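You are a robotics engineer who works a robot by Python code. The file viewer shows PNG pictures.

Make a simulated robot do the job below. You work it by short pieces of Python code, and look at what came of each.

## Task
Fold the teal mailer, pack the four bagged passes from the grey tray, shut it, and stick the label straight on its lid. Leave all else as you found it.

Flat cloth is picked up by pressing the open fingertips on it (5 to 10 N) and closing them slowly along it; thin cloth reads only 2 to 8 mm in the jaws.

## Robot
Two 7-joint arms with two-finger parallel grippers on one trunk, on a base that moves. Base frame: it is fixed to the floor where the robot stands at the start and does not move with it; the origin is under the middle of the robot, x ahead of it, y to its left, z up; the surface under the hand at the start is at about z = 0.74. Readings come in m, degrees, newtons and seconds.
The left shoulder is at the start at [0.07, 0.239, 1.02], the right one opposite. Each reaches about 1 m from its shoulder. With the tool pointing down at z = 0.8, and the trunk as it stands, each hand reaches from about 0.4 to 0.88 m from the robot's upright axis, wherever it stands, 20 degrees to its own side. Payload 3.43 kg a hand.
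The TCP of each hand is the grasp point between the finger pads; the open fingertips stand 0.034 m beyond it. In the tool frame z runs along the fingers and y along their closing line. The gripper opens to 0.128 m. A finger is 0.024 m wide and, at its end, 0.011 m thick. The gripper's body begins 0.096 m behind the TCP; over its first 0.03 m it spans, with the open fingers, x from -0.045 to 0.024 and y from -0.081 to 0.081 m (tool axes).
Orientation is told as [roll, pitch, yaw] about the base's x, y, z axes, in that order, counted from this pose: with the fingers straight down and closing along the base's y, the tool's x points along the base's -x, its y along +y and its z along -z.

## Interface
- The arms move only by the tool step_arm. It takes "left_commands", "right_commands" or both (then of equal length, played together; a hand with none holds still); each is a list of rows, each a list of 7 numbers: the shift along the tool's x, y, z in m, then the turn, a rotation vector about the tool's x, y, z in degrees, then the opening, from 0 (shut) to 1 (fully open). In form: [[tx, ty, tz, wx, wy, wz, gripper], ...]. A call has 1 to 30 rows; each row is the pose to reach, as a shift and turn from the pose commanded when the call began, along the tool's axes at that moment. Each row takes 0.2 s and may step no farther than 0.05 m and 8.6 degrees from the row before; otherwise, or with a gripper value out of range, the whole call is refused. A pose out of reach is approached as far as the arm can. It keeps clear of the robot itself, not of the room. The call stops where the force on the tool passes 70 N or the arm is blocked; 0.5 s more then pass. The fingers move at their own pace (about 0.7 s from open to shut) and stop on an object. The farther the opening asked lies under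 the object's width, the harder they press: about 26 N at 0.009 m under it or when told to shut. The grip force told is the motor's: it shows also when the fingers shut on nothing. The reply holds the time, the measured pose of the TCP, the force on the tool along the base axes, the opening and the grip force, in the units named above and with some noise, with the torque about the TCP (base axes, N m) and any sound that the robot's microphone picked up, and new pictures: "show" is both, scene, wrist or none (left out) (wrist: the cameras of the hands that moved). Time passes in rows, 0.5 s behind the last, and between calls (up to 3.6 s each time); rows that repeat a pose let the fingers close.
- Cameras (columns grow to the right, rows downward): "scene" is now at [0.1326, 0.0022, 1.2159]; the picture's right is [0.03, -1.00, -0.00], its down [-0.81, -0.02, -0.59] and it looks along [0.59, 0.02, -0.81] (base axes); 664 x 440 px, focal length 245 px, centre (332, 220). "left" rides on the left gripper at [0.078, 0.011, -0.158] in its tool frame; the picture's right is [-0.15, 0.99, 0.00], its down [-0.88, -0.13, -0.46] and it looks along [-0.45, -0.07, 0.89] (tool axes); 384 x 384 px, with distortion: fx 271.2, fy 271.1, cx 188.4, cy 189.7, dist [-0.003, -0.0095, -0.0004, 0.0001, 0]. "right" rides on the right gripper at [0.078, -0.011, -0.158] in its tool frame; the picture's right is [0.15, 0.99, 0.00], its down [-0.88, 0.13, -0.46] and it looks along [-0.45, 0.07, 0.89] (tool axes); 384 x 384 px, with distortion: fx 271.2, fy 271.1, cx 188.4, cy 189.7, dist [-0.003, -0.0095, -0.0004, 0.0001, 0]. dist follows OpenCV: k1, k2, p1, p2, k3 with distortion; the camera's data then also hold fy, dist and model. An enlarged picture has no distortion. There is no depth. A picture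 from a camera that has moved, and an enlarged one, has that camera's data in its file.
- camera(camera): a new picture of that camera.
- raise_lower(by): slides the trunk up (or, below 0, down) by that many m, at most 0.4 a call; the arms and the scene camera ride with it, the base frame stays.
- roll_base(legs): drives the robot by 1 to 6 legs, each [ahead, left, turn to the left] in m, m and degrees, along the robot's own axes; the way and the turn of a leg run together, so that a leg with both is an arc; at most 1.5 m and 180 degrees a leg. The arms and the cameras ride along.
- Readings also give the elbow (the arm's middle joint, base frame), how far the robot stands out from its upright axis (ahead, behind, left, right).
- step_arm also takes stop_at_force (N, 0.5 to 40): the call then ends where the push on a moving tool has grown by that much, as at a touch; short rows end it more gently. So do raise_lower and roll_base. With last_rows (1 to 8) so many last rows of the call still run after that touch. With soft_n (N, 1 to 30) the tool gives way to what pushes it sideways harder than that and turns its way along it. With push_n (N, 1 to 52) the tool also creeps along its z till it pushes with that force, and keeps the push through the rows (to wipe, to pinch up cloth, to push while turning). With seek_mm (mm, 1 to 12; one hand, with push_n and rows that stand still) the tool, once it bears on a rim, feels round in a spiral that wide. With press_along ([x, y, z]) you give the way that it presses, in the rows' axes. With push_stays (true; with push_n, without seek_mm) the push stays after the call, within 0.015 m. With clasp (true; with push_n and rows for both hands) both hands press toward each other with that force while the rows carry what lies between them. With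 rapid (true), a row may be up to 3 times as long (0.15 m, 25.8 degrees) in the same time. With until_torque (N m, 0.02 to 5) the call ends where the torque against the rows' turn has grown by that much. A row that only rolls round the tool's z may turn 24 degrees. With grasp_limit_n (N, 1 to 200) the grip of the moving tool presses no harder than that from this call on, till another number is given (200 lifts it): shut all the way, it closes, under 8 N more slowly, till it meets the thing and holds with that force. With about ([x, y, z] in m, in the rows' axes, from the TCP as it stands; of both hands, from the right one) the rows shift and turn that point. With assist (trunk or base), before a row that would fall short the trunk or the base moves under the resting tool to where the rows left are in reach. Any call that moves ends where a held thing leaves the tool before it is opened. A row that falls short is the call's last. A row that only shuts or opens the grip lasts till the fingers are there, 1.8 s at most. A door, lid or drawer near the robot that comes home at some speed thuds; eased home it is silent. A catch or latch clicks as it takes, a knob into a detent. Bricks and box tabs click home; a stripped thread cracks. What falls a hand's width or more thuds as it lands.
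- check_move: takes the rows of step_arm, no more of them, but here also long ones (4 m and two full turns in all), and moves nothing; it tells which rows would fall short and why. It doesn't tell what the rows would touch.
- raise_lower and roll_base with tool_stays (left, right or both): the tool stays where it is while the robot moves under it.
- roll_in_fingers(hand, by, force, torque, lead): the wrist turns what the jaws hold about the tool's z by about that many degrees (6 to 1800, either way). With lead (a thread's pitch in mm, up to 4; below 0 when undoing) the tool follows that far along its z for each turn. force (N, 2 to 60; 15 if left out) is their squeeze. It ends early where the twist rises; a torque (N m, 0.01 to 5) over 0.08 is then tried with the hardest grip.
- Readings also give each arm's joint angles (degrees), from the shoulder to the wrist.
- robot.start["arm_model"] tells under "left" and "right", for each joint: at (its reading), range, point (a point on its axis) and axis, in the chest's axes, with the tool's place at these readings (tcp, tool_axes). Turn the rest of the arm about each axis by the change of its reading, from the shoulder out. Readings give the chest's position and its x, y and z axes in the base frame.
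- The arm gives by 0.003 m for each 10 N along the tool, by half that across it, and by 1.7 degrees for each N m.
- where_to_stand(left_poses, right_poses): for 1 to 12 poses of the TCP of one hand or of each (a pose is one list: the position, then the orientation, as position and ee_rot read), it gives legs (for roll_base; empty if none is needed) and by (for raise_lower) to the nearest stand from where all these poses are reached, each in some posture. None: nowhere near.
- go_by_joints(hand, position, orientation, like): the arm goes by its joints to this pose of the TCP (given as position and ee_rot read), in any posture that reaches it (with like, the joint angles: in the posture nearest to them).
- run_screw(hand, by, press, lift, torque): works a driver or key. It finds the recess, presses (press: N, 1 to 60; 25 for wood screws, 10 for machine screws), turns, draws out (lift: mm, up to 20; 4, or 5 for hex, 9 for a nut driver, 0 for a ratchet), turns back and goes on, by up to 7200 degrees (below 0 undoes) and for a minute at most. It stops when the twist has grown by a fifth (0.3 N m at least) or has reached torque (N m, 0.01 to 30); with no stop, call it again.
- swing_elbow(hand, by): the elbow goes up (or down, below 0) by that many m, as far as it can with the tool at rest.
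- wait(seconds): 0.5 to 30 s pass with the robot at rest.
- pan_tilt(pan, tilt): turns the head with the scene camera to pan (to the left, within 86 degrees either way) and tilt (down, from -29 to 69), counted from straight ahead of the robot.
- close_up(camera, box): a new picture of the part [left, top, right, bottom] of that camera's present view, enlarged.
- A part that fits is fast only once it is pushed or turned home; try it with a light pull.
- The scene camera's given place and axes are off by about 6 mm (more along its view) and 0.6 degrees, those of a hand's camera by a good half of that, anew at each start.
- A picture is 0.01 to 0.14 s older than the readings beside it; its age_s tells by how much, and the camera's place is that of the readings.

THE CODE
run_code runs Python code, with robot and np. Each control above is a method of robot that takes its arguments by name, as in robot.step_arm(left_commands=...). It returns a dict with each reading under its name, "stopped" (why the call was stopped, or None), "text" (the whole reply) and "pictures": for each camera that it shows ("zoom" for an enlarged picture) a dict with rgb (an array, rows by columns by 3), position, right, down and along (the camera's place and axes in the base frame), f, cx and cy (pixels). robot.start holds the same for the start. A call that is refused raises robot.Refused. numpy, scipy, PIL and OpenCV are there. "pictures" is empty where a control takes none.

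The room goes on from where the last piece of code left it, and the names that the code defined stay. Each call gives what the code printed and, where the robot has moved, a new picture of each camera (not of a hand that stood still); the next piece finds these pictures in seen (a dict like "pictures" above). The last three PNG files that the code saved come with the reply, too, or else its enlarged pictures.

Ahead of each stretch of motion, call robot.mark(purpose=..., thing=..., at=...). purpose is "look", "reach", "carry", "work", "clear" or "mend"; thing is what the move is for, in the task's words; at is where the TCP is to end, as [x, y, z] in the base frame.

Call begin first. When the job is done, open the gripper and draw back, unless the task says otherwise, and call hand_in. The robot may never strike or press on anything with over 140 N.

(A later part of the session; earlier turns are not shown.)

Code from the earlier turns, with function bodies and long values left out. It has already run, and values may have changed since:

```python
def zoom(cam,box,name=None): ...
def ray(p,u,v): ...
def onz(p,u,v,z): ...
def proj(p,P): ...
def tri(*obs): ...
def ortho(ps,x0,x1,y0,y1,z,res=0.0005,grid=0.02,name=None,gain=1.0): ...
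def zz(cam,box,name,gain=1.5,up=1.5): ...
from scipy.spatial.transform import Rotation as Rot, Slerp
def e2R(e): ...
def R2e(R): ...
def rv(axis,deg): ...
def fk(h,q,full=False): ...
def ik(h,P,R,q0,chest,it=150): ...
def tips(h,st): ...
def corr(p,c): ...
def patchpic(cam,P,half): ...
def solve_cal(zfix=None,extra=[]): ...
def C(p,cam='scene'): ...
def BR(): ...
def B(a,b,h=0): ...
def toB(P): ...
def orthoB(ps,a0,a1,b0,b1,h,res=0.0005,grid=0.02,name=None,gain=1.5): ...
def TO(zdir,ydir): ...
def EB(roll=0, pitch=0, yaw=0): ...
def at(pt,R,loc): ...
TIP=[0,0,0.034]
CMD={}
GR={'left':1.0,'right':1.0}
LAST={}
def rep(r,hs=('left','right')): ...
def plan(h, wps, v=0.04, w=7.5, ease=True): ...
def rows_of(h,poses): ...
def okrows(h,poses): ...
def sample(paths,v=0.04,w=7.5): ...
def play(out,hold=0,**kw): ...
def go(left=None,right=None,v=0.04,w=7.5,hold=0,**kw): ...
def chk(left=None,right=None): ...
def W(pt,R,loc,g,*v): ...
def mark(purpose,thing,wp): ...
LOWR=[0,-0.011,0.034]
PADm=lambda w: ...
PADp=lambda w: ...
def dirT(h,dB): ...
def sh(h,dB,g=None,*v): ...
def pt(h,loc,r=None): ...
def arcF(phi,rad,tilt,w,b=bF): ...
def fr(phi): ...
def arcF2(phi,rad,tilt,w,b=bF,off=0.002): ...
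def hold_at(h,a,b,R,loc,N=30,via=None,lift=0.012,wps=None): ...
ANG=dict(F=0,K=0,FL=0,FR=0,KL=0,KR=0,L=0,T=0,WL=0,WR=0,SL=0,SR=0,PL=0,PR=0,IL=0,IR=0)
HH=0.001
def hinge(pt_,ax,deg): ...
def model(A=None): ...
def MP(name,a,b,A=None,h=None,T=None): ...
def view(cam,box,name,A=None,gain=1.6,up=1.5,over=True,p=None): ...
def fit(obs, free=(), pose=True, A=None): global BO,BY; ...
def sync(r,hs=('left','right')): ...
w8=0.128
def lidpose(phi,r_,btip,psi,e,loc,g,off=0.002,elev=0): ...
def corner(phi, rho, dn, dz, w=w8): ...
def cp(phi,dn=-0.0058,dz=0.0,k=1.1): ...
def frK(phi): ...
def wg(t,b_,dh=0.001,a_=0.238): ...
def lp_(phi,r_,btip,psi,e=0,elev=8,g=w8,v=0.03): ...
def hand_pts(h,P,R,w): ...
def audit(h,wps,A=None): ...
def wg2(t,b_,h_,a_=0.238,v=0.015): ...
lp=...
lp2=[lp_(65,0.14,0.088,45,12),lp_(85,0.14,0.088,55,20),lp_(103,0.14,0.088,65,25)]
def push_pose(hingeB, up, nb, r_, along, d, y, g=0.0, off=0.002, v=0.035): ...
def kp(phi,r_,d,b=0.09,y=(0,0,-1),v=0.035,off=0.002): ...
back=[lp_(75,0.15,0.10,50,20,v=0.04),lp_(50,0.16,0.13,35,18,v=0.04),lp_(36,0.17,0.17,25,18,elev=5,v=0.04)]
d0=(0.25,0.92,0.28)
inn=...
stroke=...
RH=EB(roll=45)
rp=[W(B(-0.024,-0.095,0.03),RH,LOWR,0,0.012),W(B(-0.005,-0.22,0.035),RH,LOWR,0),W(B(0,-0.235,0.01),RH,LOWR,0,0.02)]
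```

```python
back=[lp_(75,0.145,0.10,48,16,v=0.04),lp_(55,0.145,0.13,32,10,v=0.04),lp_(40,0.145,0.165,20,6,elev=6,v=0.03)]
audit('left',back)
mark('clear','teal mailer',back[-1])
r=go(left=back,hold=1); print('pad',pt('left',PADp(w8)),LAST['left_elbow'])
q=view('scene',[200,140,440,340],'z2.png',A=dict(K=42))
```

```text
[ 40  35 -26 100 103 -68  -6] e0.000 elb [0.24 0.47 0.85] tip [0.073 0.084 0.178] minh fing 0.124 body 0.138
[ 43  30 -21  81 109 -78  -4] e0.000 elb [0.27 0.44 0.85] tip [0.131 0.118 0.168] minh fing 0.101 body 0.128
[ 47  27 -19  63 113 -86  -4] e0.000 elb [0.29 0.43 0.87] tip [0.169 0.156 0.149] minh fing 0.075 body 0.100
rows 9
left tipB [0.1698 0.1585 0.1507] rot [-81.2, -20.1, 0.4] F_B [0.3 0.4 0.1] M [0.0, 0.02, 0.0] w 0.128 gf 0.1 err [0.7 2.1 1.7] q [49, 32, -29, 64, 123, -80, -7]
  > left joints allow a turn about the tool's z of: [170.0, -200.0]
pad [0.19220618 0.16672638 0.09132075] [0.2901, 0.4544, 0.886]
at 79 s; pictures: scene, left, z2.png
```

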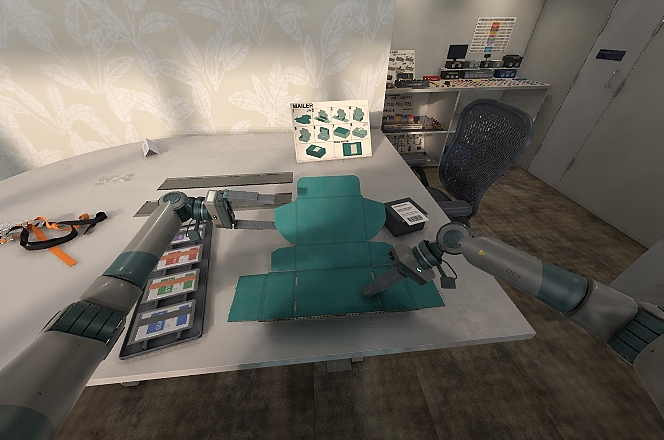

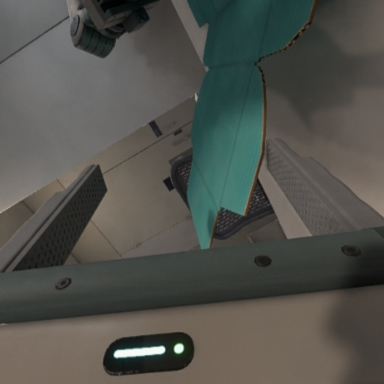

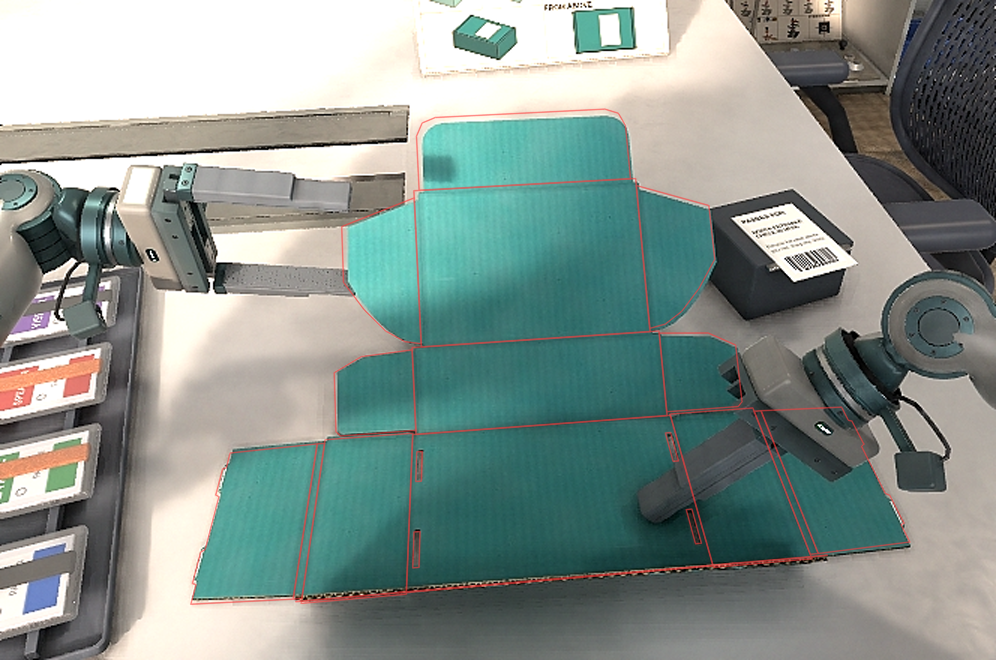

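```python
d0=(0.10,0.96,0.25); y0=(0.3,0,-1)
inn=[lp_(39,0.145,0.195,20,6,elev=8,g=0.11,v=0.03),kp(38,0.145,d0,0.20,y=y0),kp(38,0.145,d0,0.188,y=y0,v=0.008),kp(38,0.145,d0,0.10,y=y0,v=0.035)]
stroke=[kp(60,0.145,(0.15,0.9,0.38),y=(.15,0,-1)),kp(90,0.145,(0.08,0.8,0.58)),kp(120,0.12,(0,0.72,0.69)),kp(142,0.085,(0,0.7,0.71),0.08,v=0.025),kp(158,0.062,(0,0.7,0.71),0.075,v=0.02)]
chk(inn+stroke+[kp(176,0.06,(0,0.7,0.71),0.075)]); audit('left',inn+stroke+[kp(176,0.06,(0,0.7,0.71),0.075)])
sync(LAST,('right',))
rp=[W(B(-0.024,-0.087,0.012),RH,LOWR,0,0.008),W(B(-0.024,-0.10,0.032),RH,LOWR,0,0.015),W(B(-0.005,-0.21,0.035),RH,LOWR,0),W(B(0,-0.235,0.010),RH,LOWR,0,0.02)]
out=sample({'left':inn,'right':rp})
for (P,R,g),(P2,R2,g2) in zip(out['left'],out['right']): print(toB(P+R@PADm(g*0.128)).round(3),round(g,2),toB(P2+R2@LOWR).round(3))
```

```text
every row is in reach
[ 47  30 -19  63 114 -87  -5] e0.000 elb [0.28 0.44 0.87] tip [0.171 0.184 0.147] minh fing 0.082 body 0.101
[  63   22  -25   22  107 -101  -26] e0.000 elb [0.36 0.39 0.95] tip [0.207 0.2   0.082] minh fing 0.068 body 0.047
[ 62  22 -26  25 108 -99 -24] e0.000 elb [0.36 0.39 0.94] tip [0.207 0.188 0.082] minh fing 0.068 body 0.047
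[ 58  18 -27  37 108 -91 -16] e0.000 elb [0.35 0.36 0.91] tip [0.207 0.1   0.082] minh fing 0.068 body 0.047
[ 57  26 -37  59 111 -86   6] e0.000 elb [0.33 0.41 0.91] tip [0.165 0.091 0.117] minh fing 0.106 body 0.105
[ 59  38 -48  89 107 -75  38] e0.000 elb [0.3  0.48 0.94] tip [0.091 0.091 0.143] minh fing 0.134 body 0.167
[ 61  45 -59 107  97 -65  57] e0.000 elb [0.28 0.52 0.96] tip [0.03  0.083 0.114] minh fing 0.106 body 0.157
[ 57  43 -61 107  92 -63  57] e0.000 elb [0.27 0.51 0.94] tip [0.023 0.072 0.063] minh fing 0.055 body 0.110
[ 55  42 -60 104  91 -62  54] e0.000 elb [0.27 0.5  0.92] tip [0.032 0.067 0.034] minh fing 0.026 body 0.081
[ 52  42 -60 105  89 -61  54] e0.000 elb [0.26 0.5  0.91] tip [0.022 0.067 0.015] minh fing 0.008 body 0.062
[0.151 0.174 0.198] 0.87 [-0.025 -0.083 -0.004]
[0.165 0.185 0.169] 0.62 [-0.024 -0.085  0.005]
[0.186 0.193 0.126] 0.36 [-0.024 -0.088  0.015]
[0.203 0.199 0.09 ] 0.1 [-0.024 -0.096  0.029]
[0.207 0.198 0.082] 0.0 [-0.022 -0.116  0.033]
[0.207 0.189 0.082] 0.0 [-0.014 -0.163  0.034]
[0.207 0.172 0.082] 0.0 [-0.006 -0.205  0.035]
[0.207 0.141 0.082] 0.0 [-0.002 -0.225  0.028]
[0.207 0.1   0.082] 0.0 [-0.    -0.235  0.01 ]
at 79 s; pictures: scene
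```

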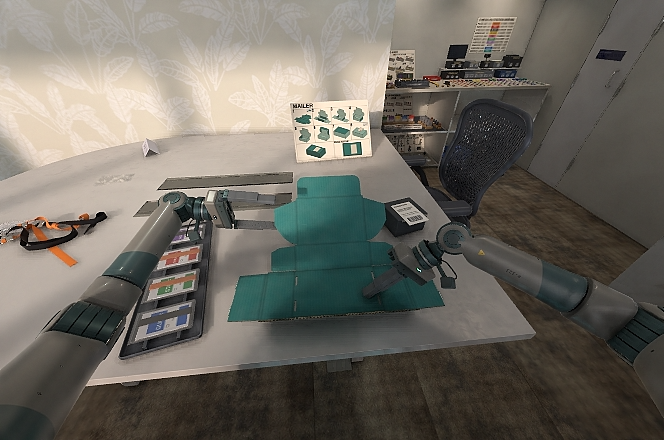

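```python
inn=[lp_(39,0.145,0.195,20,6,elev=8,g=0.11,v=0.025),kp(37,0.145,d0,0.20,y=y0,v=0.025),kp(37,0.145,d0,0.188,y=y0,v=0.006),kp(37,0.145,d0,0.12,y=y0,v=0.03)]
mark('reach','teal mailer',rp[-1])
r=go(left=inn,right=rp); sync(r,('right',))
def press(h,N=30,dz=None):
    loc=[0,-0.011 if h=='right' else 0.011,0.034]; hh=pt(h,loc)[2]
    mark('work','teal mailer',sh(h,[0,0,-hh]))
    r=go(**{h:[sh(h,[0,0,-(hh-0.002)],None,0.005)]},hold=4,push_n=N,push_stays=True,press_along=dirT(h,[0,0,-1])); print('low',pt(h,loc)); return r
r=press('right',30)
q=view('scene',[200,140,480,350],'z2.png',A=dict(K=42))
```

```text
rows 9
left tipB [0.2095 0.1216 0.0772] rot [-74.8, -16.4, -5.7] F_B [-0.5  0.3 -0.1] M [0.0, -0.01, -0.01] w 0.0 gf 20.0 err [ 1.4  1.3 -2.4] q [59, 22, -36, 38, 117, -89, -18]
right tipB [-0.0024 -0.229   0.0115] rot [44.3, 1.0, 4.8] F_B [ 1.8  0.3 -0.3] M [0.0, 0.0, 0.01] w 0.0001 gf 20.0 err [-1.9 -1.4 -6. ] q [50, 54, -55, 93, -71, 74, -158]
  > left joints allow a turn about the tool's z of: [150.0, -200.0]
  > right joints allow a turn about the tool's z of: [360.0, -10.0]
rows 5
right tipB [-0.0015 -0.2269  0.0078] rot [45.4, 0.7, 4.9] F_B [-6.  -1.8 27.9] M [0.4, 0.23, 0.04] w 0.0001 gf 20.3 err [ 0.8  1.5 -2.3] q [50, 54, -54, 91, -70, 74, -160]
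  > right joints allow a turn about the tool's z of: [360.0, -10.0]
low [-1.56705818e-03 -2.34671979e-01 -3.12411623e-06]
at 83 s; pictures: scene, right, left, z2.png
```

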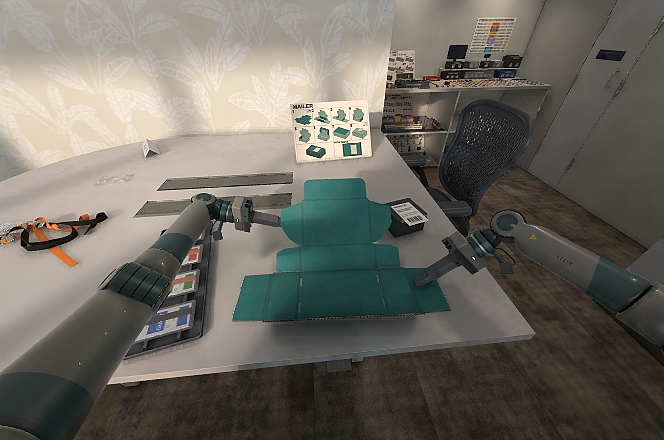

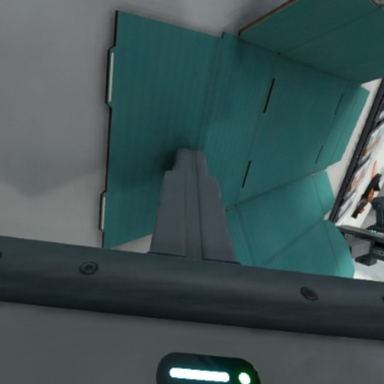

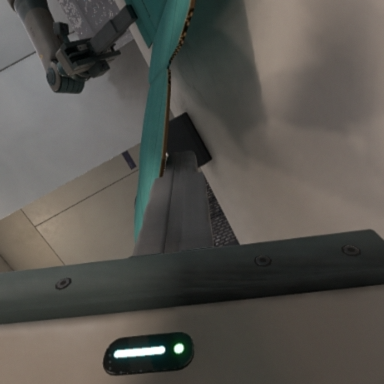

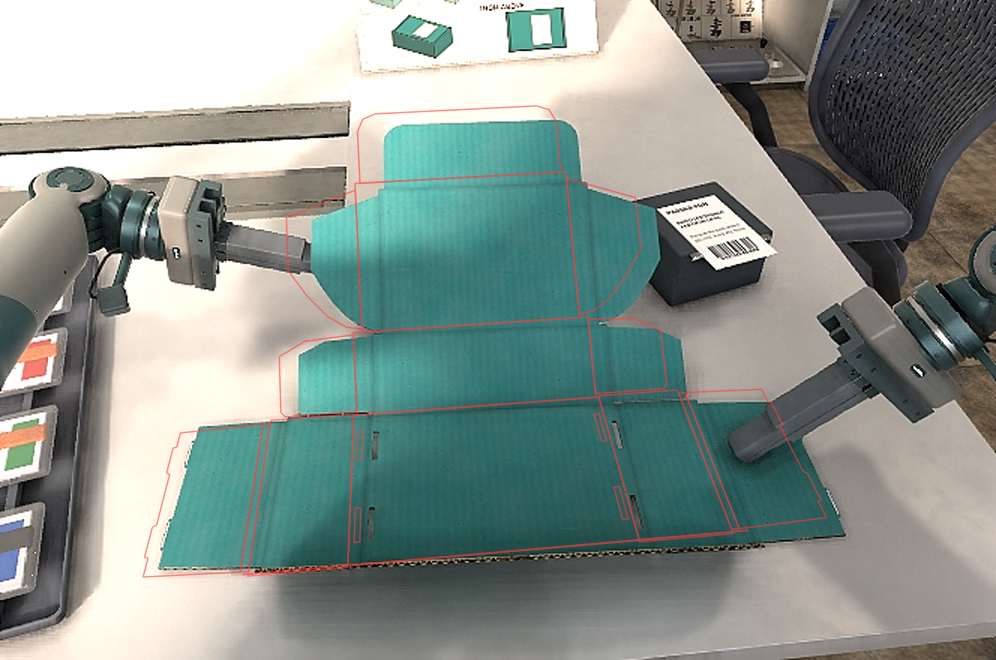

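```python
def sync(r,hs=('left','right')):
    for h in hs:
        P=np.array(r[h+'_position']);R=e2R(r[h+'_ee_rot']);F=np.array(r[h+'_wrist_force']);M=np.array(r[h+'_moment'])
        if np.linalg.norm(F)>2:
            P=P-F*0.00037; R=Rot.from_rotvec(-M*np.radians(1.7)).as_matrix()@R
        CMD[h]=(P,R)
ANG['K']=42
fit([(q,'base',.0406,.112,376,445),(q,'base',-.0406,.112,372,525),(q,'base',.0406,-.112,618,434),(q,'base',-.0406,-.112,637,514),(q,'IL',-.071,.2795,160,568),(q,'IL',.071,.2795,200,427),(q,'IR',-.071,-.2795,846,535),(q,'K',.155,.1155,375,331),(q,'K',.155,-.1155,607,323),(q,'L',.304,.107,381,183),(q,'L',.304,-.107,585,179),(q,'WL',.273,.176,313,216),(q,'WR',.273,-.176,658,208),(q,'FL',-.137,.187,255,572),(q,'FR',-.137,-.187,764,546)],free=['K','L','F'])
q=view('scene',[200,140,480,350],'z2.png')
print(pt('right',LOWR),pt('left',TIP))
```

```text
BO [ 0.4799 -0.0214  0.7398] BY 2.05 {'K': np.float64(37.6), 'L': np.float64(2.2), 'F': np.float64(59.1)} res [ 0.1 -0.4 -1.  -1.2  0.2  0.2 -0.2 -2.4 -1.6 -0.3 -0.5 -1.1  1.1  0.
 -1.5  1.3  0.7  0.3 -1.3  2.9  3.4  0.2 -1.4  1.7 -0.4 -1.9  0.3 -0.9
  1.6  0.7]
[ 1.29974998e-02 -2.21263608e-01 -3.12411623e-06] [0.20683932 0.1446349  0.07950759]
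at 83 s; pictures: z2.png
```

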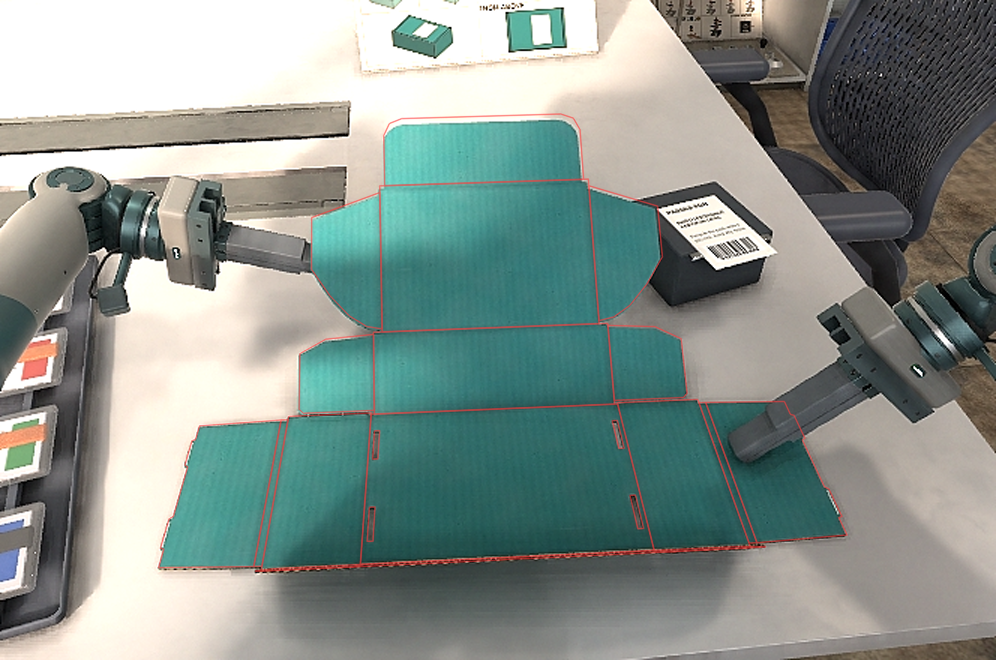

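```python
dK=(0,0.7,0.71)
stroke=[kp(40,0.145,d0,0.105,y=y0),kp(60,0.145,(0.15,0.9,0.38),y=(.15,0,-1)),kp(90,0.145,(0.08,0.8,0.58)),kp(120,0.12,(0,0.72,0.69)),kp(142,0.085,dK,0.08,v=0.025),kp(156,0.062,dK,0.075,v=0.02)]
mark('work','teal mailer',stroke[-1])
r=go(left=stroke,hold=1); frK(156)
q=view('scene',[200,200,480,400],'z1.png',A=dict(K=156))
```

```text
rows 12
left tipB [0.033 0.067 0.049] rot [-45.7, 0.2, 2.3] F_B [ 1.5  3.1 26.2] M [-0.37, 0.26, -0.01] w 0.0 gf 20.2 err [ 0.5  0.3 12.7] q [52, 38, -53, 103, 90, -69, 53]
  > left joints allow a turn about the tool's z of: [220.0, -120.0]
radial 9.27 tangential 24.55
at 87 s; pictures: scene, left, z1.png
```

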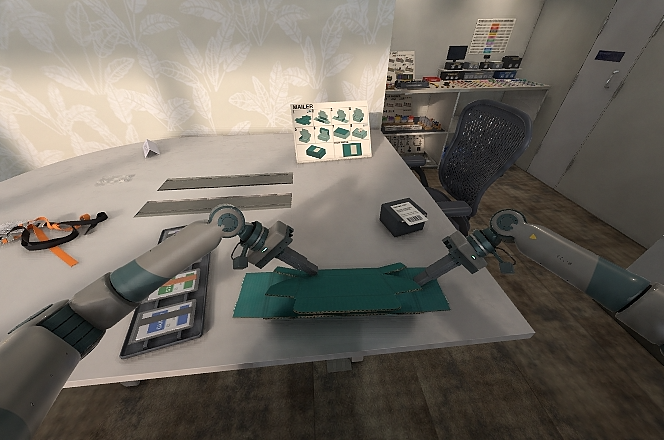

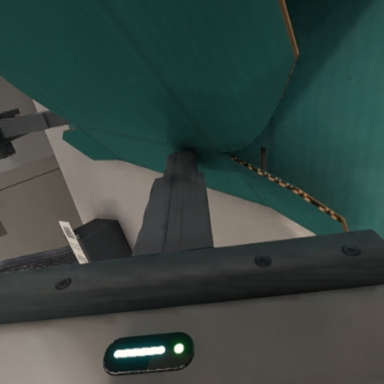

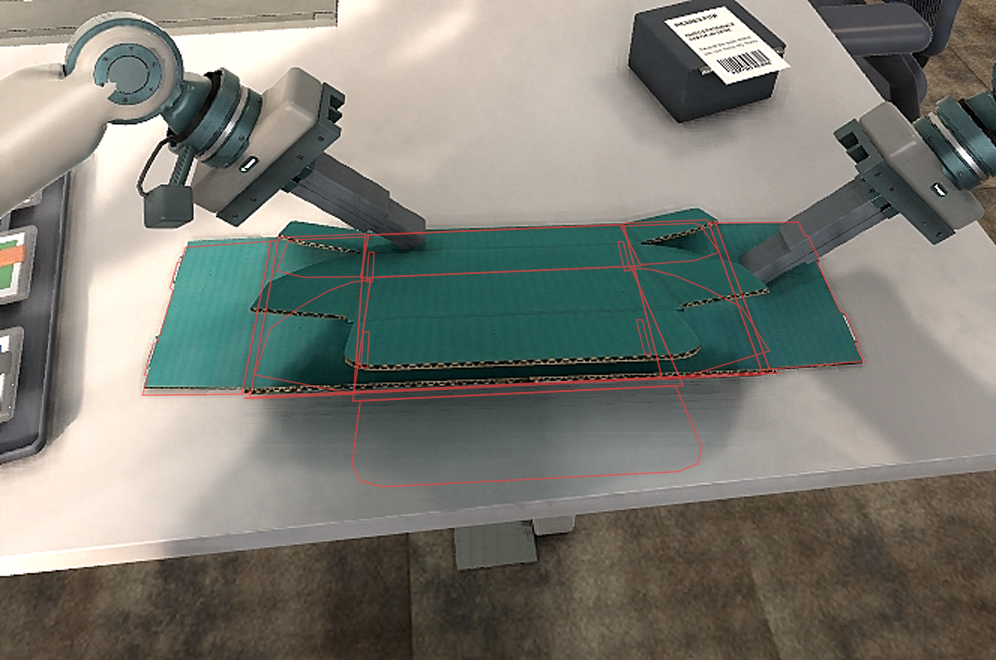

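```python
q0=q
mark('work','teal mailer',sh('left',[0.003,0,0.012]))
r=go(left=[sh('left',[0.003,0,0.012],None,0.006)],hold=2); frK(135)
q=view('scene',[250,235,450,345],'z1.png',over=False)
q1=view('left',[100,60,384,260],'z2.png',over=False,gain=2.2,up=2.5)
r=robot.wait(seconds=4); rep(r,('left',)); frK(135)
```

```text
rows 5
left tipB [0.0369 0.0668 0.0489] rot [-44.6, 0.0, 2.3] F_B [ 4.  -0.1  2.5] M [-0.03, -0.1, 0.09] w 0.0 gf 20.5 err [ 1.2 -0.4  1.1] q [52, 37, -54, 104, 89, -69, 54]
  > left joints allow a turn about the tool's z of: [220.0, -120.0]
radial -1.06 tangential 4.59
left tipB [0.0366 0.0668 0.0493] rot [-44.6, -0.1, 2.3] F_B [ 3.8 -0.   3.3] M [-0.07, -0.09, 0.08] w 0.0 gf 20.5 err [ 0.9 -0.3  1.5] q [52, 37, -54, 104, 89, -69, 54]
radial -0.35 tangential 5.02
at 92 s; pictures: scene, z1.png, z2.png
```

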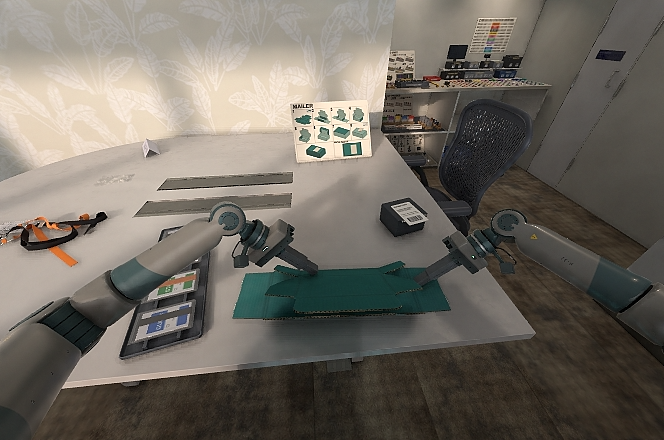

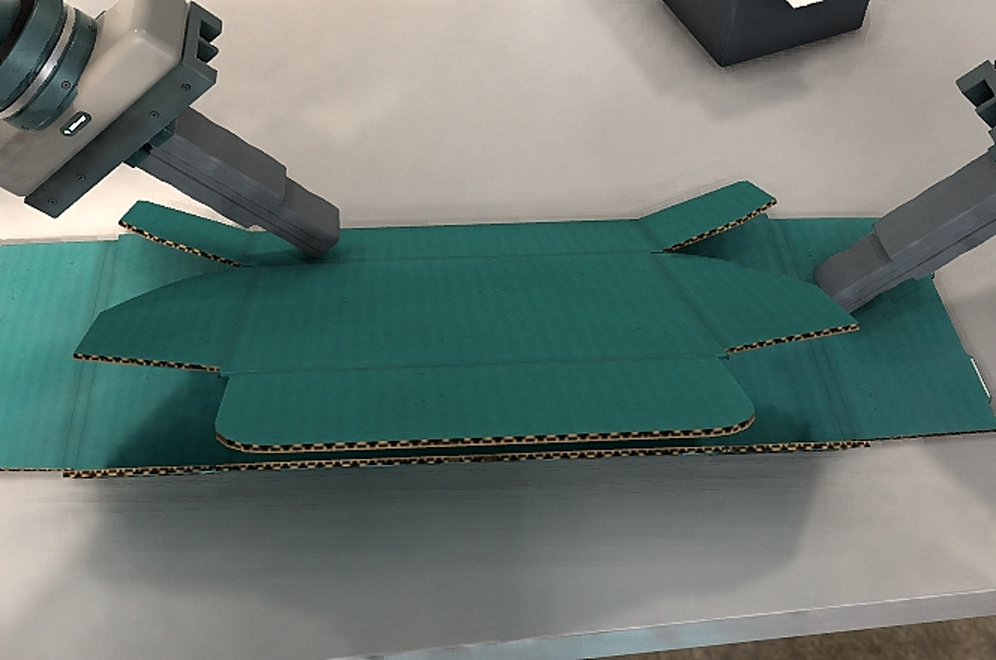

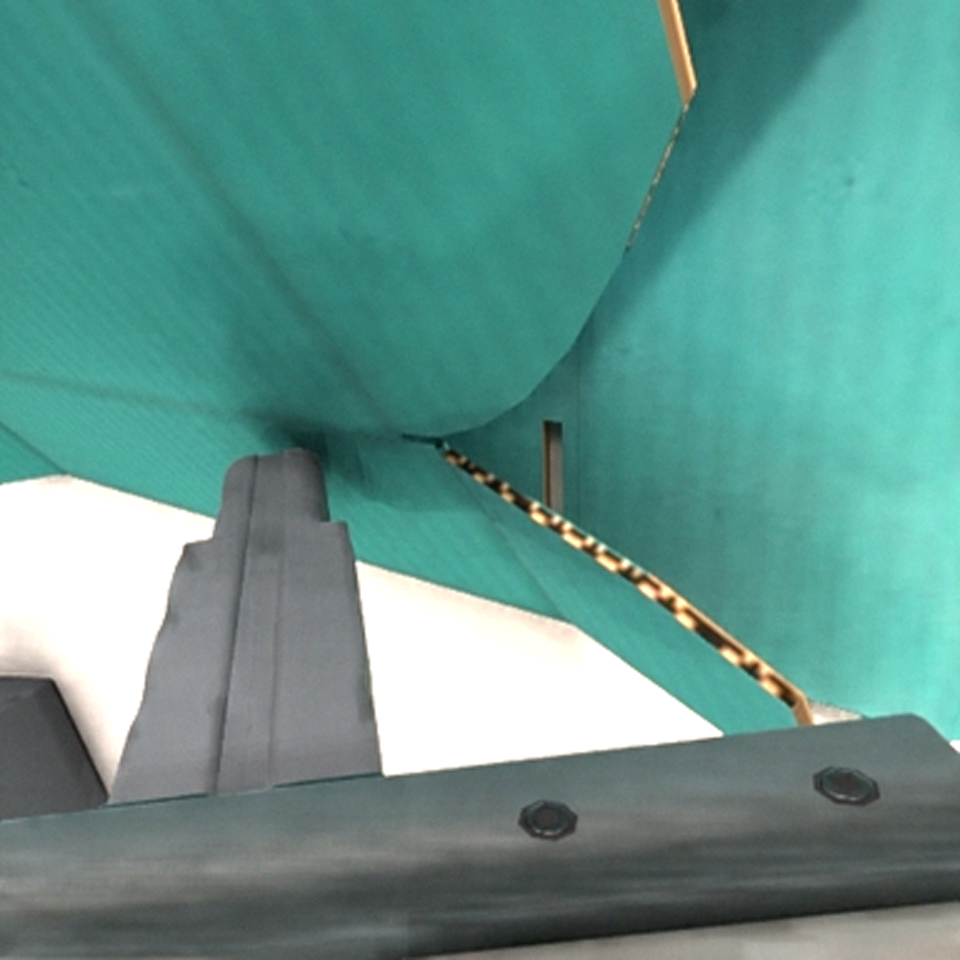

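```python
for s in (5,10):
    r=robot.wait(seconds=s); rep(r,('left',)); frK(135)
q=view('scene',[250,235,450,345],'z1.png',over=False)
ANG.update(K=135,KL=-25,KR=-25)
fit([(q,'KL',.137,.187,120,223),(q,'KR',.137,-.187,776,202),(q,'KL',.153,.1155,240,266),(q,'KR',.153,-.1155,666,250),(q,'WL',.273,.176,75,355),(q,'WR',.273,-.176,858,326),(q,'L',.304,.107,219,373),(q,'L',.304,-.107,727,355),(q,'FL',-.137,.187,64,473),(q,'FR',-.137,-.187,868,443),(q,'SL',.078,.197,118,235)],free=['K','L','KL','KR','F'])
q=view('scene',[220,235,460,345],'z1.png')
```

```text
left tipB [0.0365 0.0668 0.0494] rot [-44.6, 0.0, 2.3] F_B [3.1 0.9 4.2] M [-0.05, -0.07, 0.07] w 0.0 gf 20.8 err [ 0.8 -0.3  1.6] q [52, 37, -54, 104, 89, -69, 54]
radial 0.75 tangential 5.19
left tipB [0.0339 0.0661 0.0502] rot [-44.6, 0.0, 2.3] F_B [2.6 0.4 3.9] M [-0.06, -0.07, 0.03] w 0.0 gf 20.5 err [-1.7 -1.1  2.4] q [52, 37, -54, 104, 89, -69, 54]
radial 0.91 tangential 4.61
BO [ 0.483  -0.0213  0.7398] BY 1.51 {'K': np.float64(144.1), 'L': np.float64(1.7), 'KL': np.float64(-18.1), 'KR': np.float64(-17.5), 'F': np.float64(59.7)} res [-1.2 -0.4  0.8 -0.3 -0.   0.  -2.7  1.4 -1.9 -2.1  1.2 -1.5  1.3  1.7
 -0.2  1.1 -0.4  0.4  1.7 -0.7  1.2 -1.1]
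at 107 s; pictures: scene, z1.png
```

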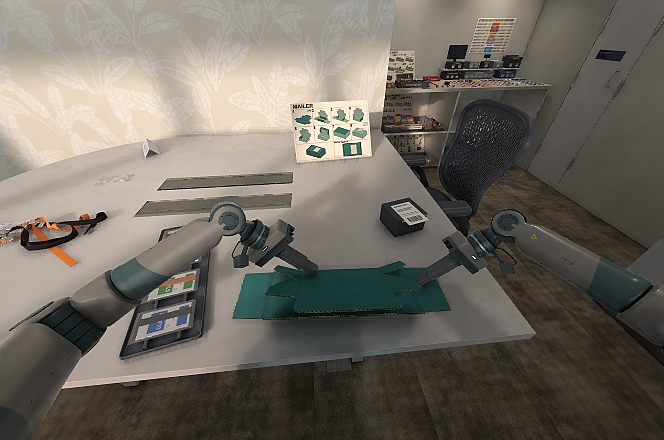

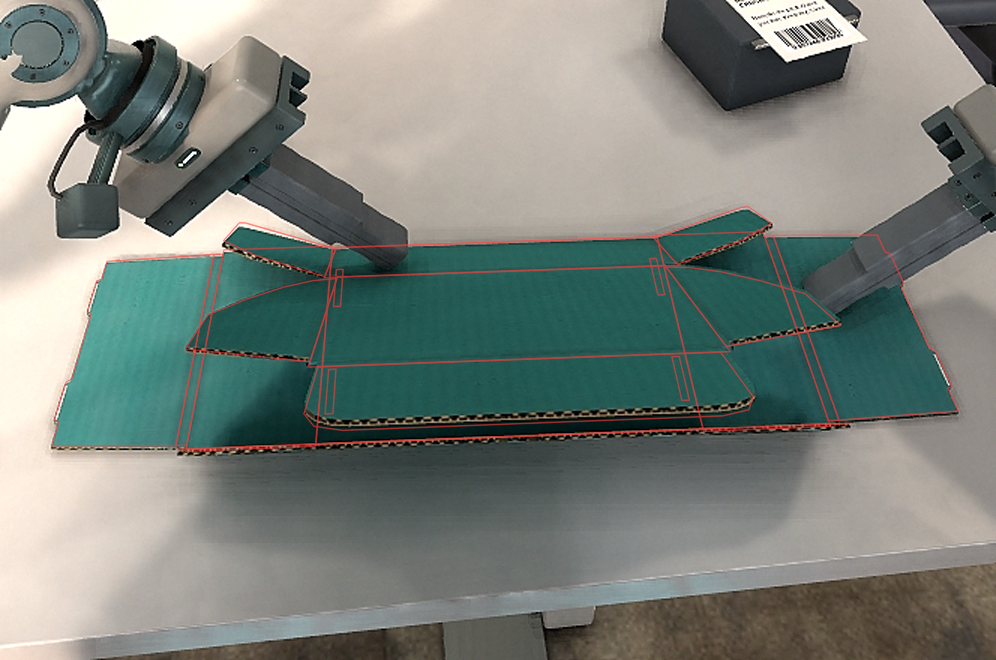

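```python
dE=(0.2,0.8,0.56)
ret=[kp(125,0.062,dK,0.08,v=0.02),kp(100,0.06,(0.03,0.72,0.69),0.11,v=0.025),kp(80,0.052,(0.12,0.78,0.61),0.145,v=0.025),kp(62,0.048,dE,0.165,v=0.02,off=0.008)]
audit('left',ret)
mark('clear','teal mailer',ret[-1])
r=go(left=ret,hold=1)
q=view('scene',[220,150,460,345],'z1.png',A=dict(K=70,KL=0,KR=0))
```

```text
[ 59  38 -61  98  95 -66  49] e0.000 elb [0.3  0.48 0.94] tip [0.055 0.072 0.061] minh fing 0.053 body 0.107
[ 59  38 -57  90 100 -71  39] e0.000 elb [0.3  0.48 0.94] tip [0.08  0.106 0.064] minh fing 0.056 body 0.107
[ 55  36 -51  75 108 -80  19] e0.000 elb [0.3  0.47 0.92] tip [0.101 0.149 0.044] minh fing 0.036 body 0.072
[ 58  32 -51  60 112 -87   5] e0.000 elb [0.32 0.44 0.92] tip [0.119 0.168 0.031] minh fing 0.021 body 0.050
rows 8
left tipB [0.1184 0.1688 0.0322] rot [-55.6, 0.4, -12.6] F_B [-0.2  0.  -0.3] M [-0.01, 0.0, -0.02] w 0.0 gf 19.9 err [-0.7  0.7  1.7] q [56, 32, -47, 62, 110, -89, 7]
  > left joints allow a turn about the tool's z of: [180.0, -170.0]
at 110 s; pictures: scene, left, z1.png
```

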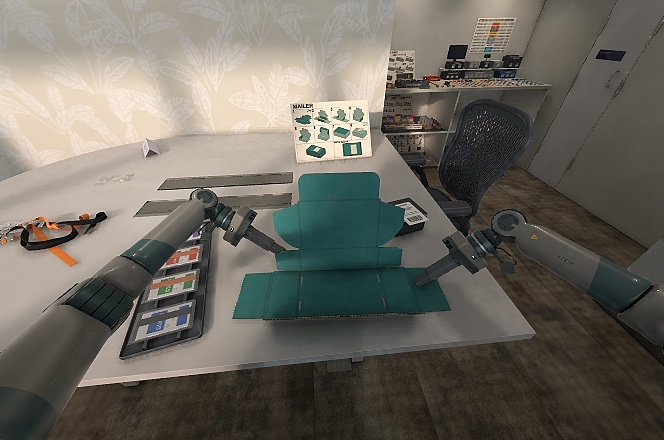

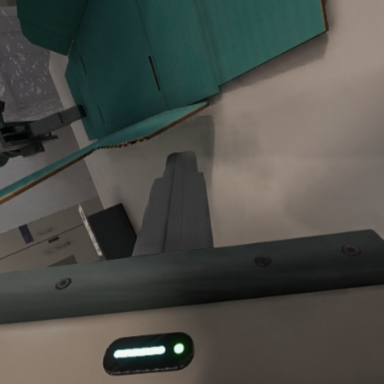

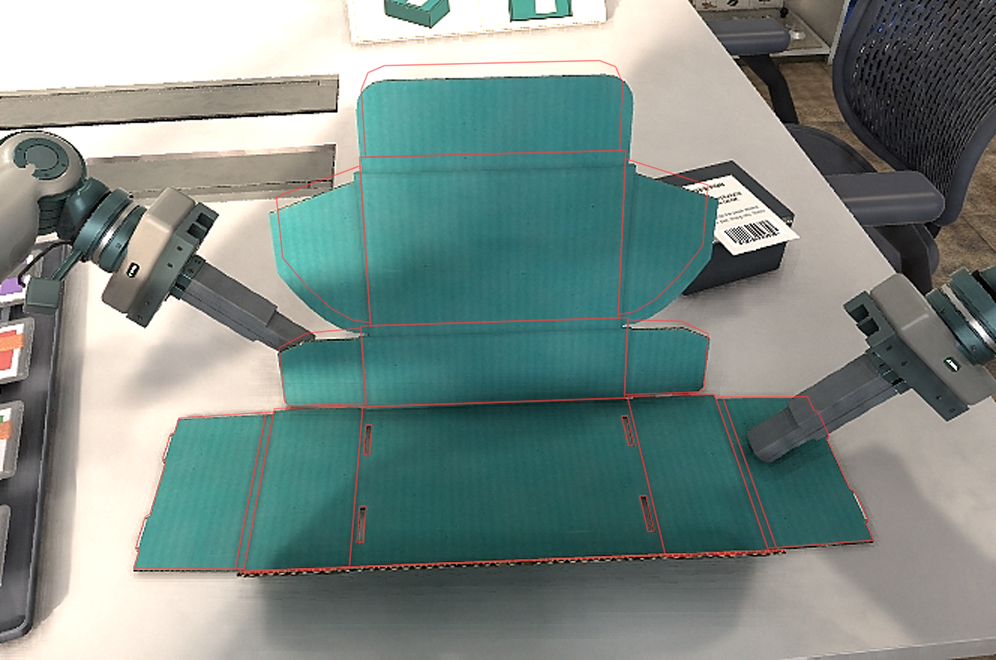

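```python
ANG.update(K=75,KL=0,KR=0)
fit([(q,'base',.0406,.112,368,440),(q,'base',-.0406,.112,362,525),(q,'base',.0406,-.112,629,431),(q,'base',-.0406,-.112,647,513),(q,'IL',-.071,.2795,135,569),(q,'IR',-.071,-.2795,874,542),(q,'K',.155,.1155,361,337),(q,'K',.155,-.1155,631,328),(q,'L',.304,.107,355,171),(q,'L',.304,-.107,637,164),(q,'WL',.273,.176,271,212),(q,'WR',.273,-.176,718,199),(q,'KL',.137,.187,281,355),(q,'KR',.137,-.187,709,340),(q,'FL',-.137,.187,237,574),(q,'FR',-.137,-.187,784,551)],free=['K','L','F','KL','KR'])
```

```text
BO [ 0.4824 -0.0217  0.7398] BY 1.51 {'K': np.float64(82.0), 'L': np.float64(-3.9), 'F': np.float64(59.4), 'KL': np.float64(-2.6), 'KR': np.float64(-4.0)} res [ 0.  -0.  -0.2 -0.4 -0.5 -0.1  0.7  0.9 -1.2  0.3  0.5 -1.  -1.6 -0.4
  1.5 -0.1  0.9  0.6 -1.6  0.1 -1.1 -0.8  1.7 -0.5 -3.5 -1.2  2.4 -1.4
 -0.  -1.1  1.7  0.8]
at 110 s; pictures: none, as the robot has not moved
```

```python
def ep(s,fa,th,phi,d,rho=0.056,hh=0.03,v=0.025,off=0.002,y=None):
    # s: +1 left, -1 right; fa: +1 rear, -1 front
    f=np.radians(phi);t=np.radians(th); u=np.array([fa*np.cos(f),0,np.sin(f)]); n=np.array([-fa*np.sin(f),0,np.cos(f)]); bb=np.array([0,s,0.])
    return push_pose([fa*0.0765,s*0.1155,HH],np.cos(t)*bb+np.sin(t)*n,np.sin(t)*bb-np.cos(t)*n,rho,u*hh,d,y or (0,0,-s),v=v,off=off)
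e1=[ep(1,1,0,84,(0.15,0.78,0.6)),ep(1,1,15,92,(0.1,0.75,0.65)),ep(1,1,45,91,(0.04,0.72,0.69)),ep(1,1,75,87,dK),ep(1,1,105,80,dK),ep(1,1,130,76,(-0.05,0.7,0.7),rho=0.054),ep(1,1,148,73,(-0.08,0.7,0.7),rho=0.052,v=0.015)]
audit('left',e1); chk(e1)
mark('work','teal mailer',e1[-1])
r=go(left=e1,hold=1)
q=view('scene',[230,200,400,330],'z1.png',A=dict(K=73,KL=148))
```

```text
[ 54  37 -50  72 110 -82  13] e0.000 elb [0.29 0.48 0.91] tip [0.095 0.174 0.024] minh fing 0.015 body 0.050
[ 53  41 -52  82 107 -77  21] e0.000 elb [0.27 0.5  0.92] tip [0.076 0.175 0.024] minh fing 0.015 body 0.059
[ 51  44 -54  93 102 -71  32] e0.000 elb [0.25 0.52 0.92] tip [0.05  0.163 0.022] minh fing 0.014 body 0.065
[ 52  45 -57 100  97 -66  42] e0.000 elb [0.25 0.52 0.92] tip [0.036 0.14  0.026] minh fing 0.018 body 0.073
[ 53  44 -59 104  95 -64  48] e0.000 elb [0.26 0.52 0.92] tip [0.017 0.111 0.032] minh fing 0.025 body 0.079
[ 53  42 -60 104  90 -62  54] e0.000 elb [0.27 0.51 0.92] tip [0.03  0.089 0.033] minh fing 0.025 body 0.079
[ 54  40 -60 103  88 -61  57] e0.000 elb [0.27 0.5  0.92] tip [0.044 0.078 0.031] minh fing 0.024 body 0.077
every row is in reach
rows 9
left tipB [0.042  0.0792 0.0324] rot [-45.1, 0.1, 7.7] F_B [0.  0.3 0.7] M [0.0, -0.05, 0.0] w 0.0 gf 20.6 err [-2.2  1.   1.1] q [50, 39, -53, 104, 85, -66, 57]
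  > left joints allow a turn about the tool's z of: [230.0, -110.0]
at 112 s; pictures: scene, left, z1.png
```

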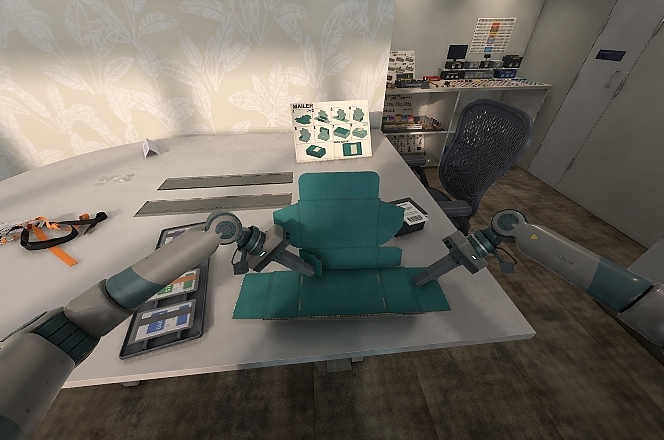

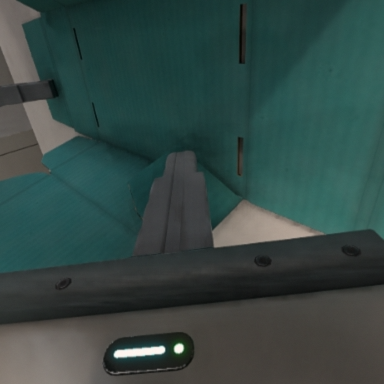

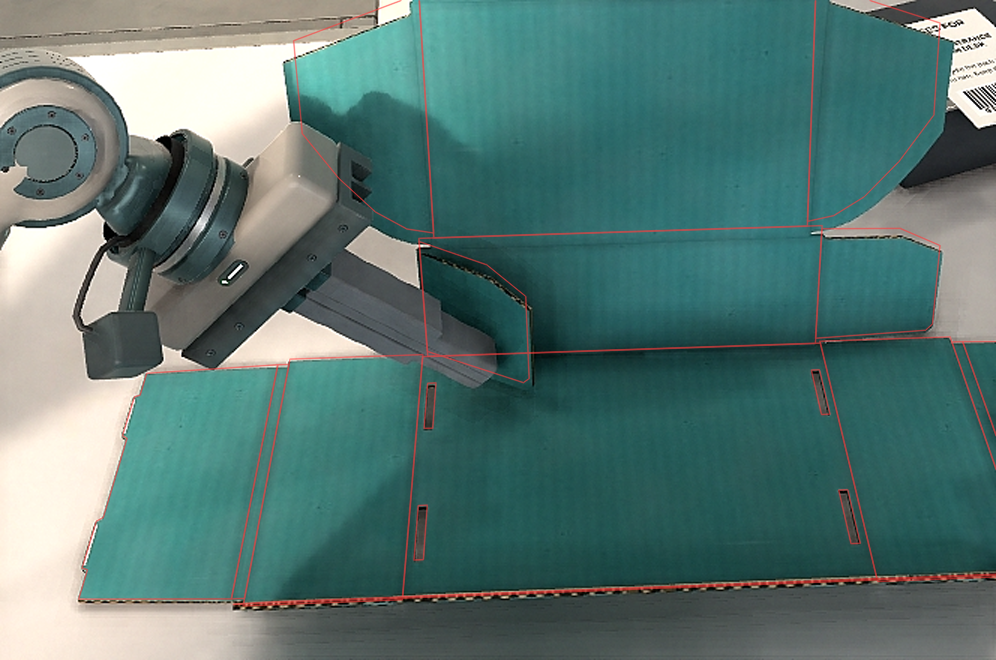

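```python
def fp(phi,r_,d,b=0.075,v=0.03,off=0.002):
    f=np.radians(phi); return push_pose([-0.0765,0,HH],[-np.cos(f),0,np.sin(f)],[-np.sin(f),0,-np.cos(f)],r_,[0,b,0],d,(0,0,-1),v=v,off=off)
dF=(-0.2,0.68,0.7)
lp=[ep(1,1,115,79,dK,hh=0.035),ep(1,1,80,81,dK,hh=0.05),W(B(-0.01,0.15,0.085),TO(-np.array((-0.08,0.7,0.7)),(0,0,-1)),TIP,0),W(B(-0.12,0.12,0.105),TO(-np.array(dF),(0,0,-1)),TIP,0),W(B(-0.143,0.09,0.075),TO(-np.array(dF),(0,0,-1)),TIP,0,0.025),fp(59,0.06,dF,off=0.018,v=0.02)]
st2=[fp(75,0.06,dF),fp(100,0.06,(-0.12,0.7,0.7)),fp(125,0.06,(-0.05,0.7,0.7),v=0.025),fp(140,0.06,dK,v=0.012)]
audit('left',lp+st2); chk(lp+st2)
mark('reach','teal mailer',lp[-1])
r=go(left=lp)
q=view('scene',[220,200,420,340],'z1.png',A=dict(K=81,KL=85))
```

```text
[ 54  43 -59 104  94 -64  49] e0.000 elb [0.26 0.51 0.93] tip [0.021 0.102 0.038] minh fing 0.030 body 0.084
[ 55  45 -57 100  98 -67  44] e0.000 elb [0.26 0.52 0.94] tip [0.04  0.135 0.051] minh fing 0.044 body 0.098
[ 54  53 -57 115  95 -62  58] e0.000 elb [0.22 0.57 0.96] tip [-0.01   0.15   0.085] minh fing 0.077 body 0.131
[ 51  58 -58 142  73 -58  95] e0.000 elb [0.19 0.59 0.96] tip [-0.12   0.12   0.105] minh fing 0.097 body 0.150
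[ 44  52 -57 144  63 -63  99] e0.003 elb [0.2  0.56 0.91] tip [-0.143  0.09   0.075] minh fing 0.067 body 0.120
[ 37  49 -56 141  58 -62  95] e0.000 elb [0.18 0.55 0.88] tip [-0.137  0.079  0.035] minh fing 0.028 body 0.080
[ 43  49 -58 137  63 -61  94] e0.000 elb [0.2  0.55 0.9 ] tip [-0.108  0.079  0.051] minh fing 0.043 body 0.096
[ 51  49 -63 129  75 -58  82] e0.000 elb [0.23 0.54 0.93] tip [-0.08   0.073  0.061] minh fing 0.053 body 0.106
[ 55  46 -64 122  83 -58  71] e0.000 elb [0.25 0.53 0.93] tip [-0.055  0.067  0.059] minh fing 0.051 body 0.105
[ 55  45 -64 117  88 -60  62] e0.000 elb [0.26 0.52 0.93] tip [-0.044  0.067  0.049] minh fing 0.041 body 0.096
left hand would fall short: row 5 (row 5: joint 4 at its end (1 is at the shoulder); short by 0.013 m and 0.0 degrees; another posture of the arm reaches the last pose; with assist the robot looks for a place from which the rows are in reach)
rows 12
left tipB [-0.1331  0.1067  0.0959] rot [-45.3, 0.3, 17.6] F_B [ 0.5 -0.3 -0.3] M [0.0, -0.04, 0.02] w 0.0 gf 20.5 err [ 3.6 27.8 60.6] q [43, 53, -50, 144, 70, -65, 96]
  > left hand out of reach, approached as far as the arm can: row 9 (row 9: joint 4 at its end (1 is at the shoulder); short by 0.01 m and 0.0 degrees)
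  > left joints allow a turn about the tool's z of: [280.0, -80.0]
at 114 s; pictures: scene, left, z1.png
```

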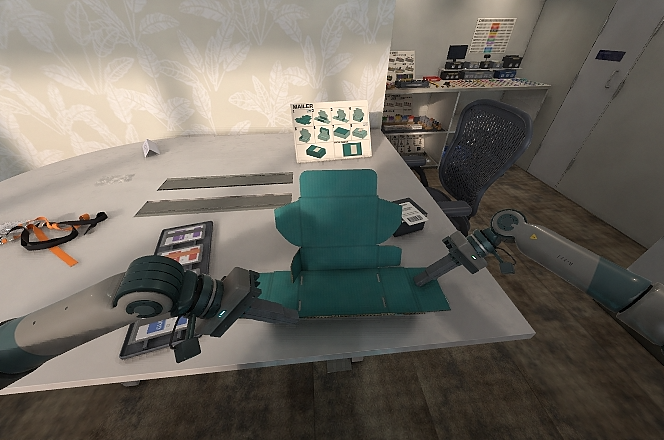

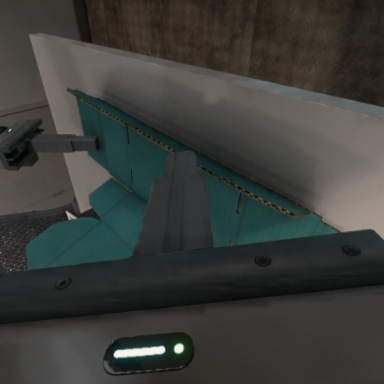

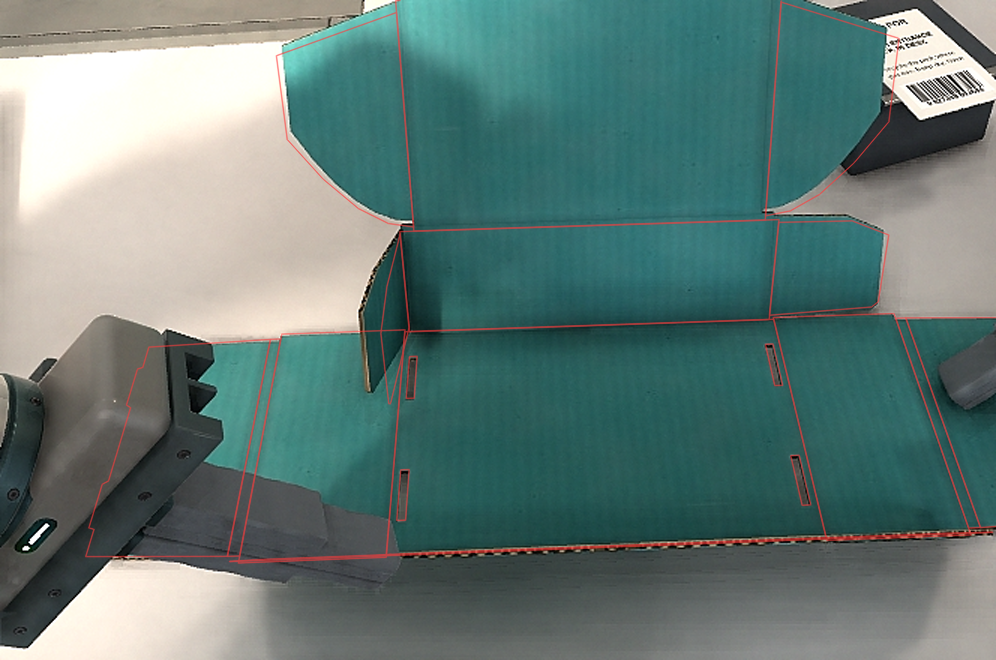

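```python
sync(r,('left',))
ANG.update(K=77,KL=73)
fit([(q,'base',.0406,.112,412,378),(q,'base',-.0406,.112,403,496),(q,'base',.0406,-.112,774,365),(q,'base',-.0406,-.112,800,480),(q,'K',.155,.1155,401,225),(q,'K',.155,-.1155,775,212),(q,'WL',.273,.176,282,45),(q,'WR',.273,-.176,886,30),(q,'KL',.137,.187,361,308),(q,'KL',.084,.187,368,390),(q,'KR',.137,-.187,883,230)],free=['K','L','KL','KR'])
def reach_ok(left=None,right=None):
    args={h+'_commands':rows_of(h,[(wp[0],wp[1],GR[h] if wp[2] is None else min(1,wp[2]/0.128)) for wp in p]) for h,p in(('left',left),('right',right)) if p}
    t=robot.check_move(**args)['text']; print(t); return t.startswith('every row is in reach')
dF=(-0.12,0.5,0.86)
lp=[W(B(-0.143,0.075,0.075),TO(-np.array(dF),(0,0,-1)),TIP,0,0.025),fp(59,0.064,dF,b=0.06,off=0.02,v=0.02)]
st2=[fp(75,0.062,dF,b=0.06,off=0.004),fp(100,0.06,(-0.1,0.55,0.83),b=0.06),fp(125,0.06,(-0.05,0.6,0.8),b=0.06,v=0.025),fp(140,0.06,(0,0.6,0.8),b=0.06,v=0.012)]
audit('left',lp+st2); reach_ok(lp+st2)
```

```text
BO [ 0.4813 -0.0214  0.7398] BY 1.61 {'K': np.float64(72.7), 'L': np.float64(0.9), 'KL': np.float64(76.0), 'KR': np.float64(-4.2)} res [-1.1  0.6 -0.7  0.6 -0.4  0.5  0.6  1.1 -0.5 -1.7 -0.4 -1.  -1.  -0.3
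  2.6 -2.7 -0.1  1.7  0.1 -1.1  0.9 -0.7]
[ 67  44 -76 141  69 -72 110] e0.000 elb [0.29 0.52 0.99] tip [-0.143  0.075  0.075] minh fing 0.069 body 0.153
[ 61  43 -75 139  63 -73 108] e0.000 elb [0.28 0.51 0.95] tip [-0.141  0.066  0.04 ] minh fing 0.034 body 0.118
[ 65  43 -76 135  68 -71 104] e0.000 elb [0.29 0.51 0.97] tip [-0.11   0.066  0.054] minh fing 0.049 body 0.133
[ 65  43 -74 129  73 -66  94] e0.000 elb [0.29 0.51 0.97] tip [-0.081  0.06   0.059] minh fing 0.053 body 0.130
[ 64  42 -72 122  79 -63  81] e0.000 elb [0.29 0.5  0.96] tip [-0.055  0.051  0.058] minh fing 0.051 body 0.122
[ 63  41 -72 117  84 -64  71] e0.000 elb [0.3  0.5  0.96] tip [-0.044  0.051  0.048] minh fing 0.041 body 0.113
every row is in reach
at 114 s; pictures: scene
```

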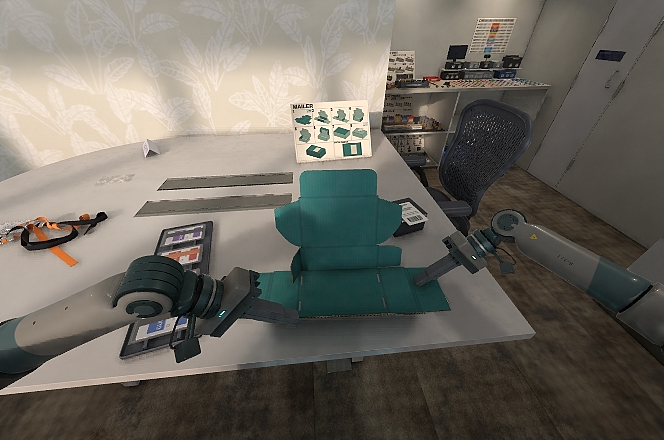

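```python
mark('work','teal mailer',st2[-1])
r=go(left=lp+st2+[fp(146,0.06,(0,0.6,0.8),b=0.06,v=0.006)],hold=3)
F=np.array(LAST['left_wrist_force'])@BR(); print(F)
q=view('scene',[220,230,460,345],'z1.png',A=dict(F=144,FL=-15,FR=-15))
```

```text
rows 16
left tipB [-0.0382  0.0524  0.0458] rot [-37.1, 0.2, 1.3] F_B [-6.5  4.1  8.8] M [-0.02, 0.13, -0.05] w 0.0 gf 20.4 err [1.9 1.3 2.9] q [53, 37, -58, 117, 80, -74, 69]
  > left joints allow a turn about the tool's z of: [240.0, -100.0]
[-6.48747848  4.08443668  8.8       ]
at 118 s; pictures: scene, left, z1.png
```

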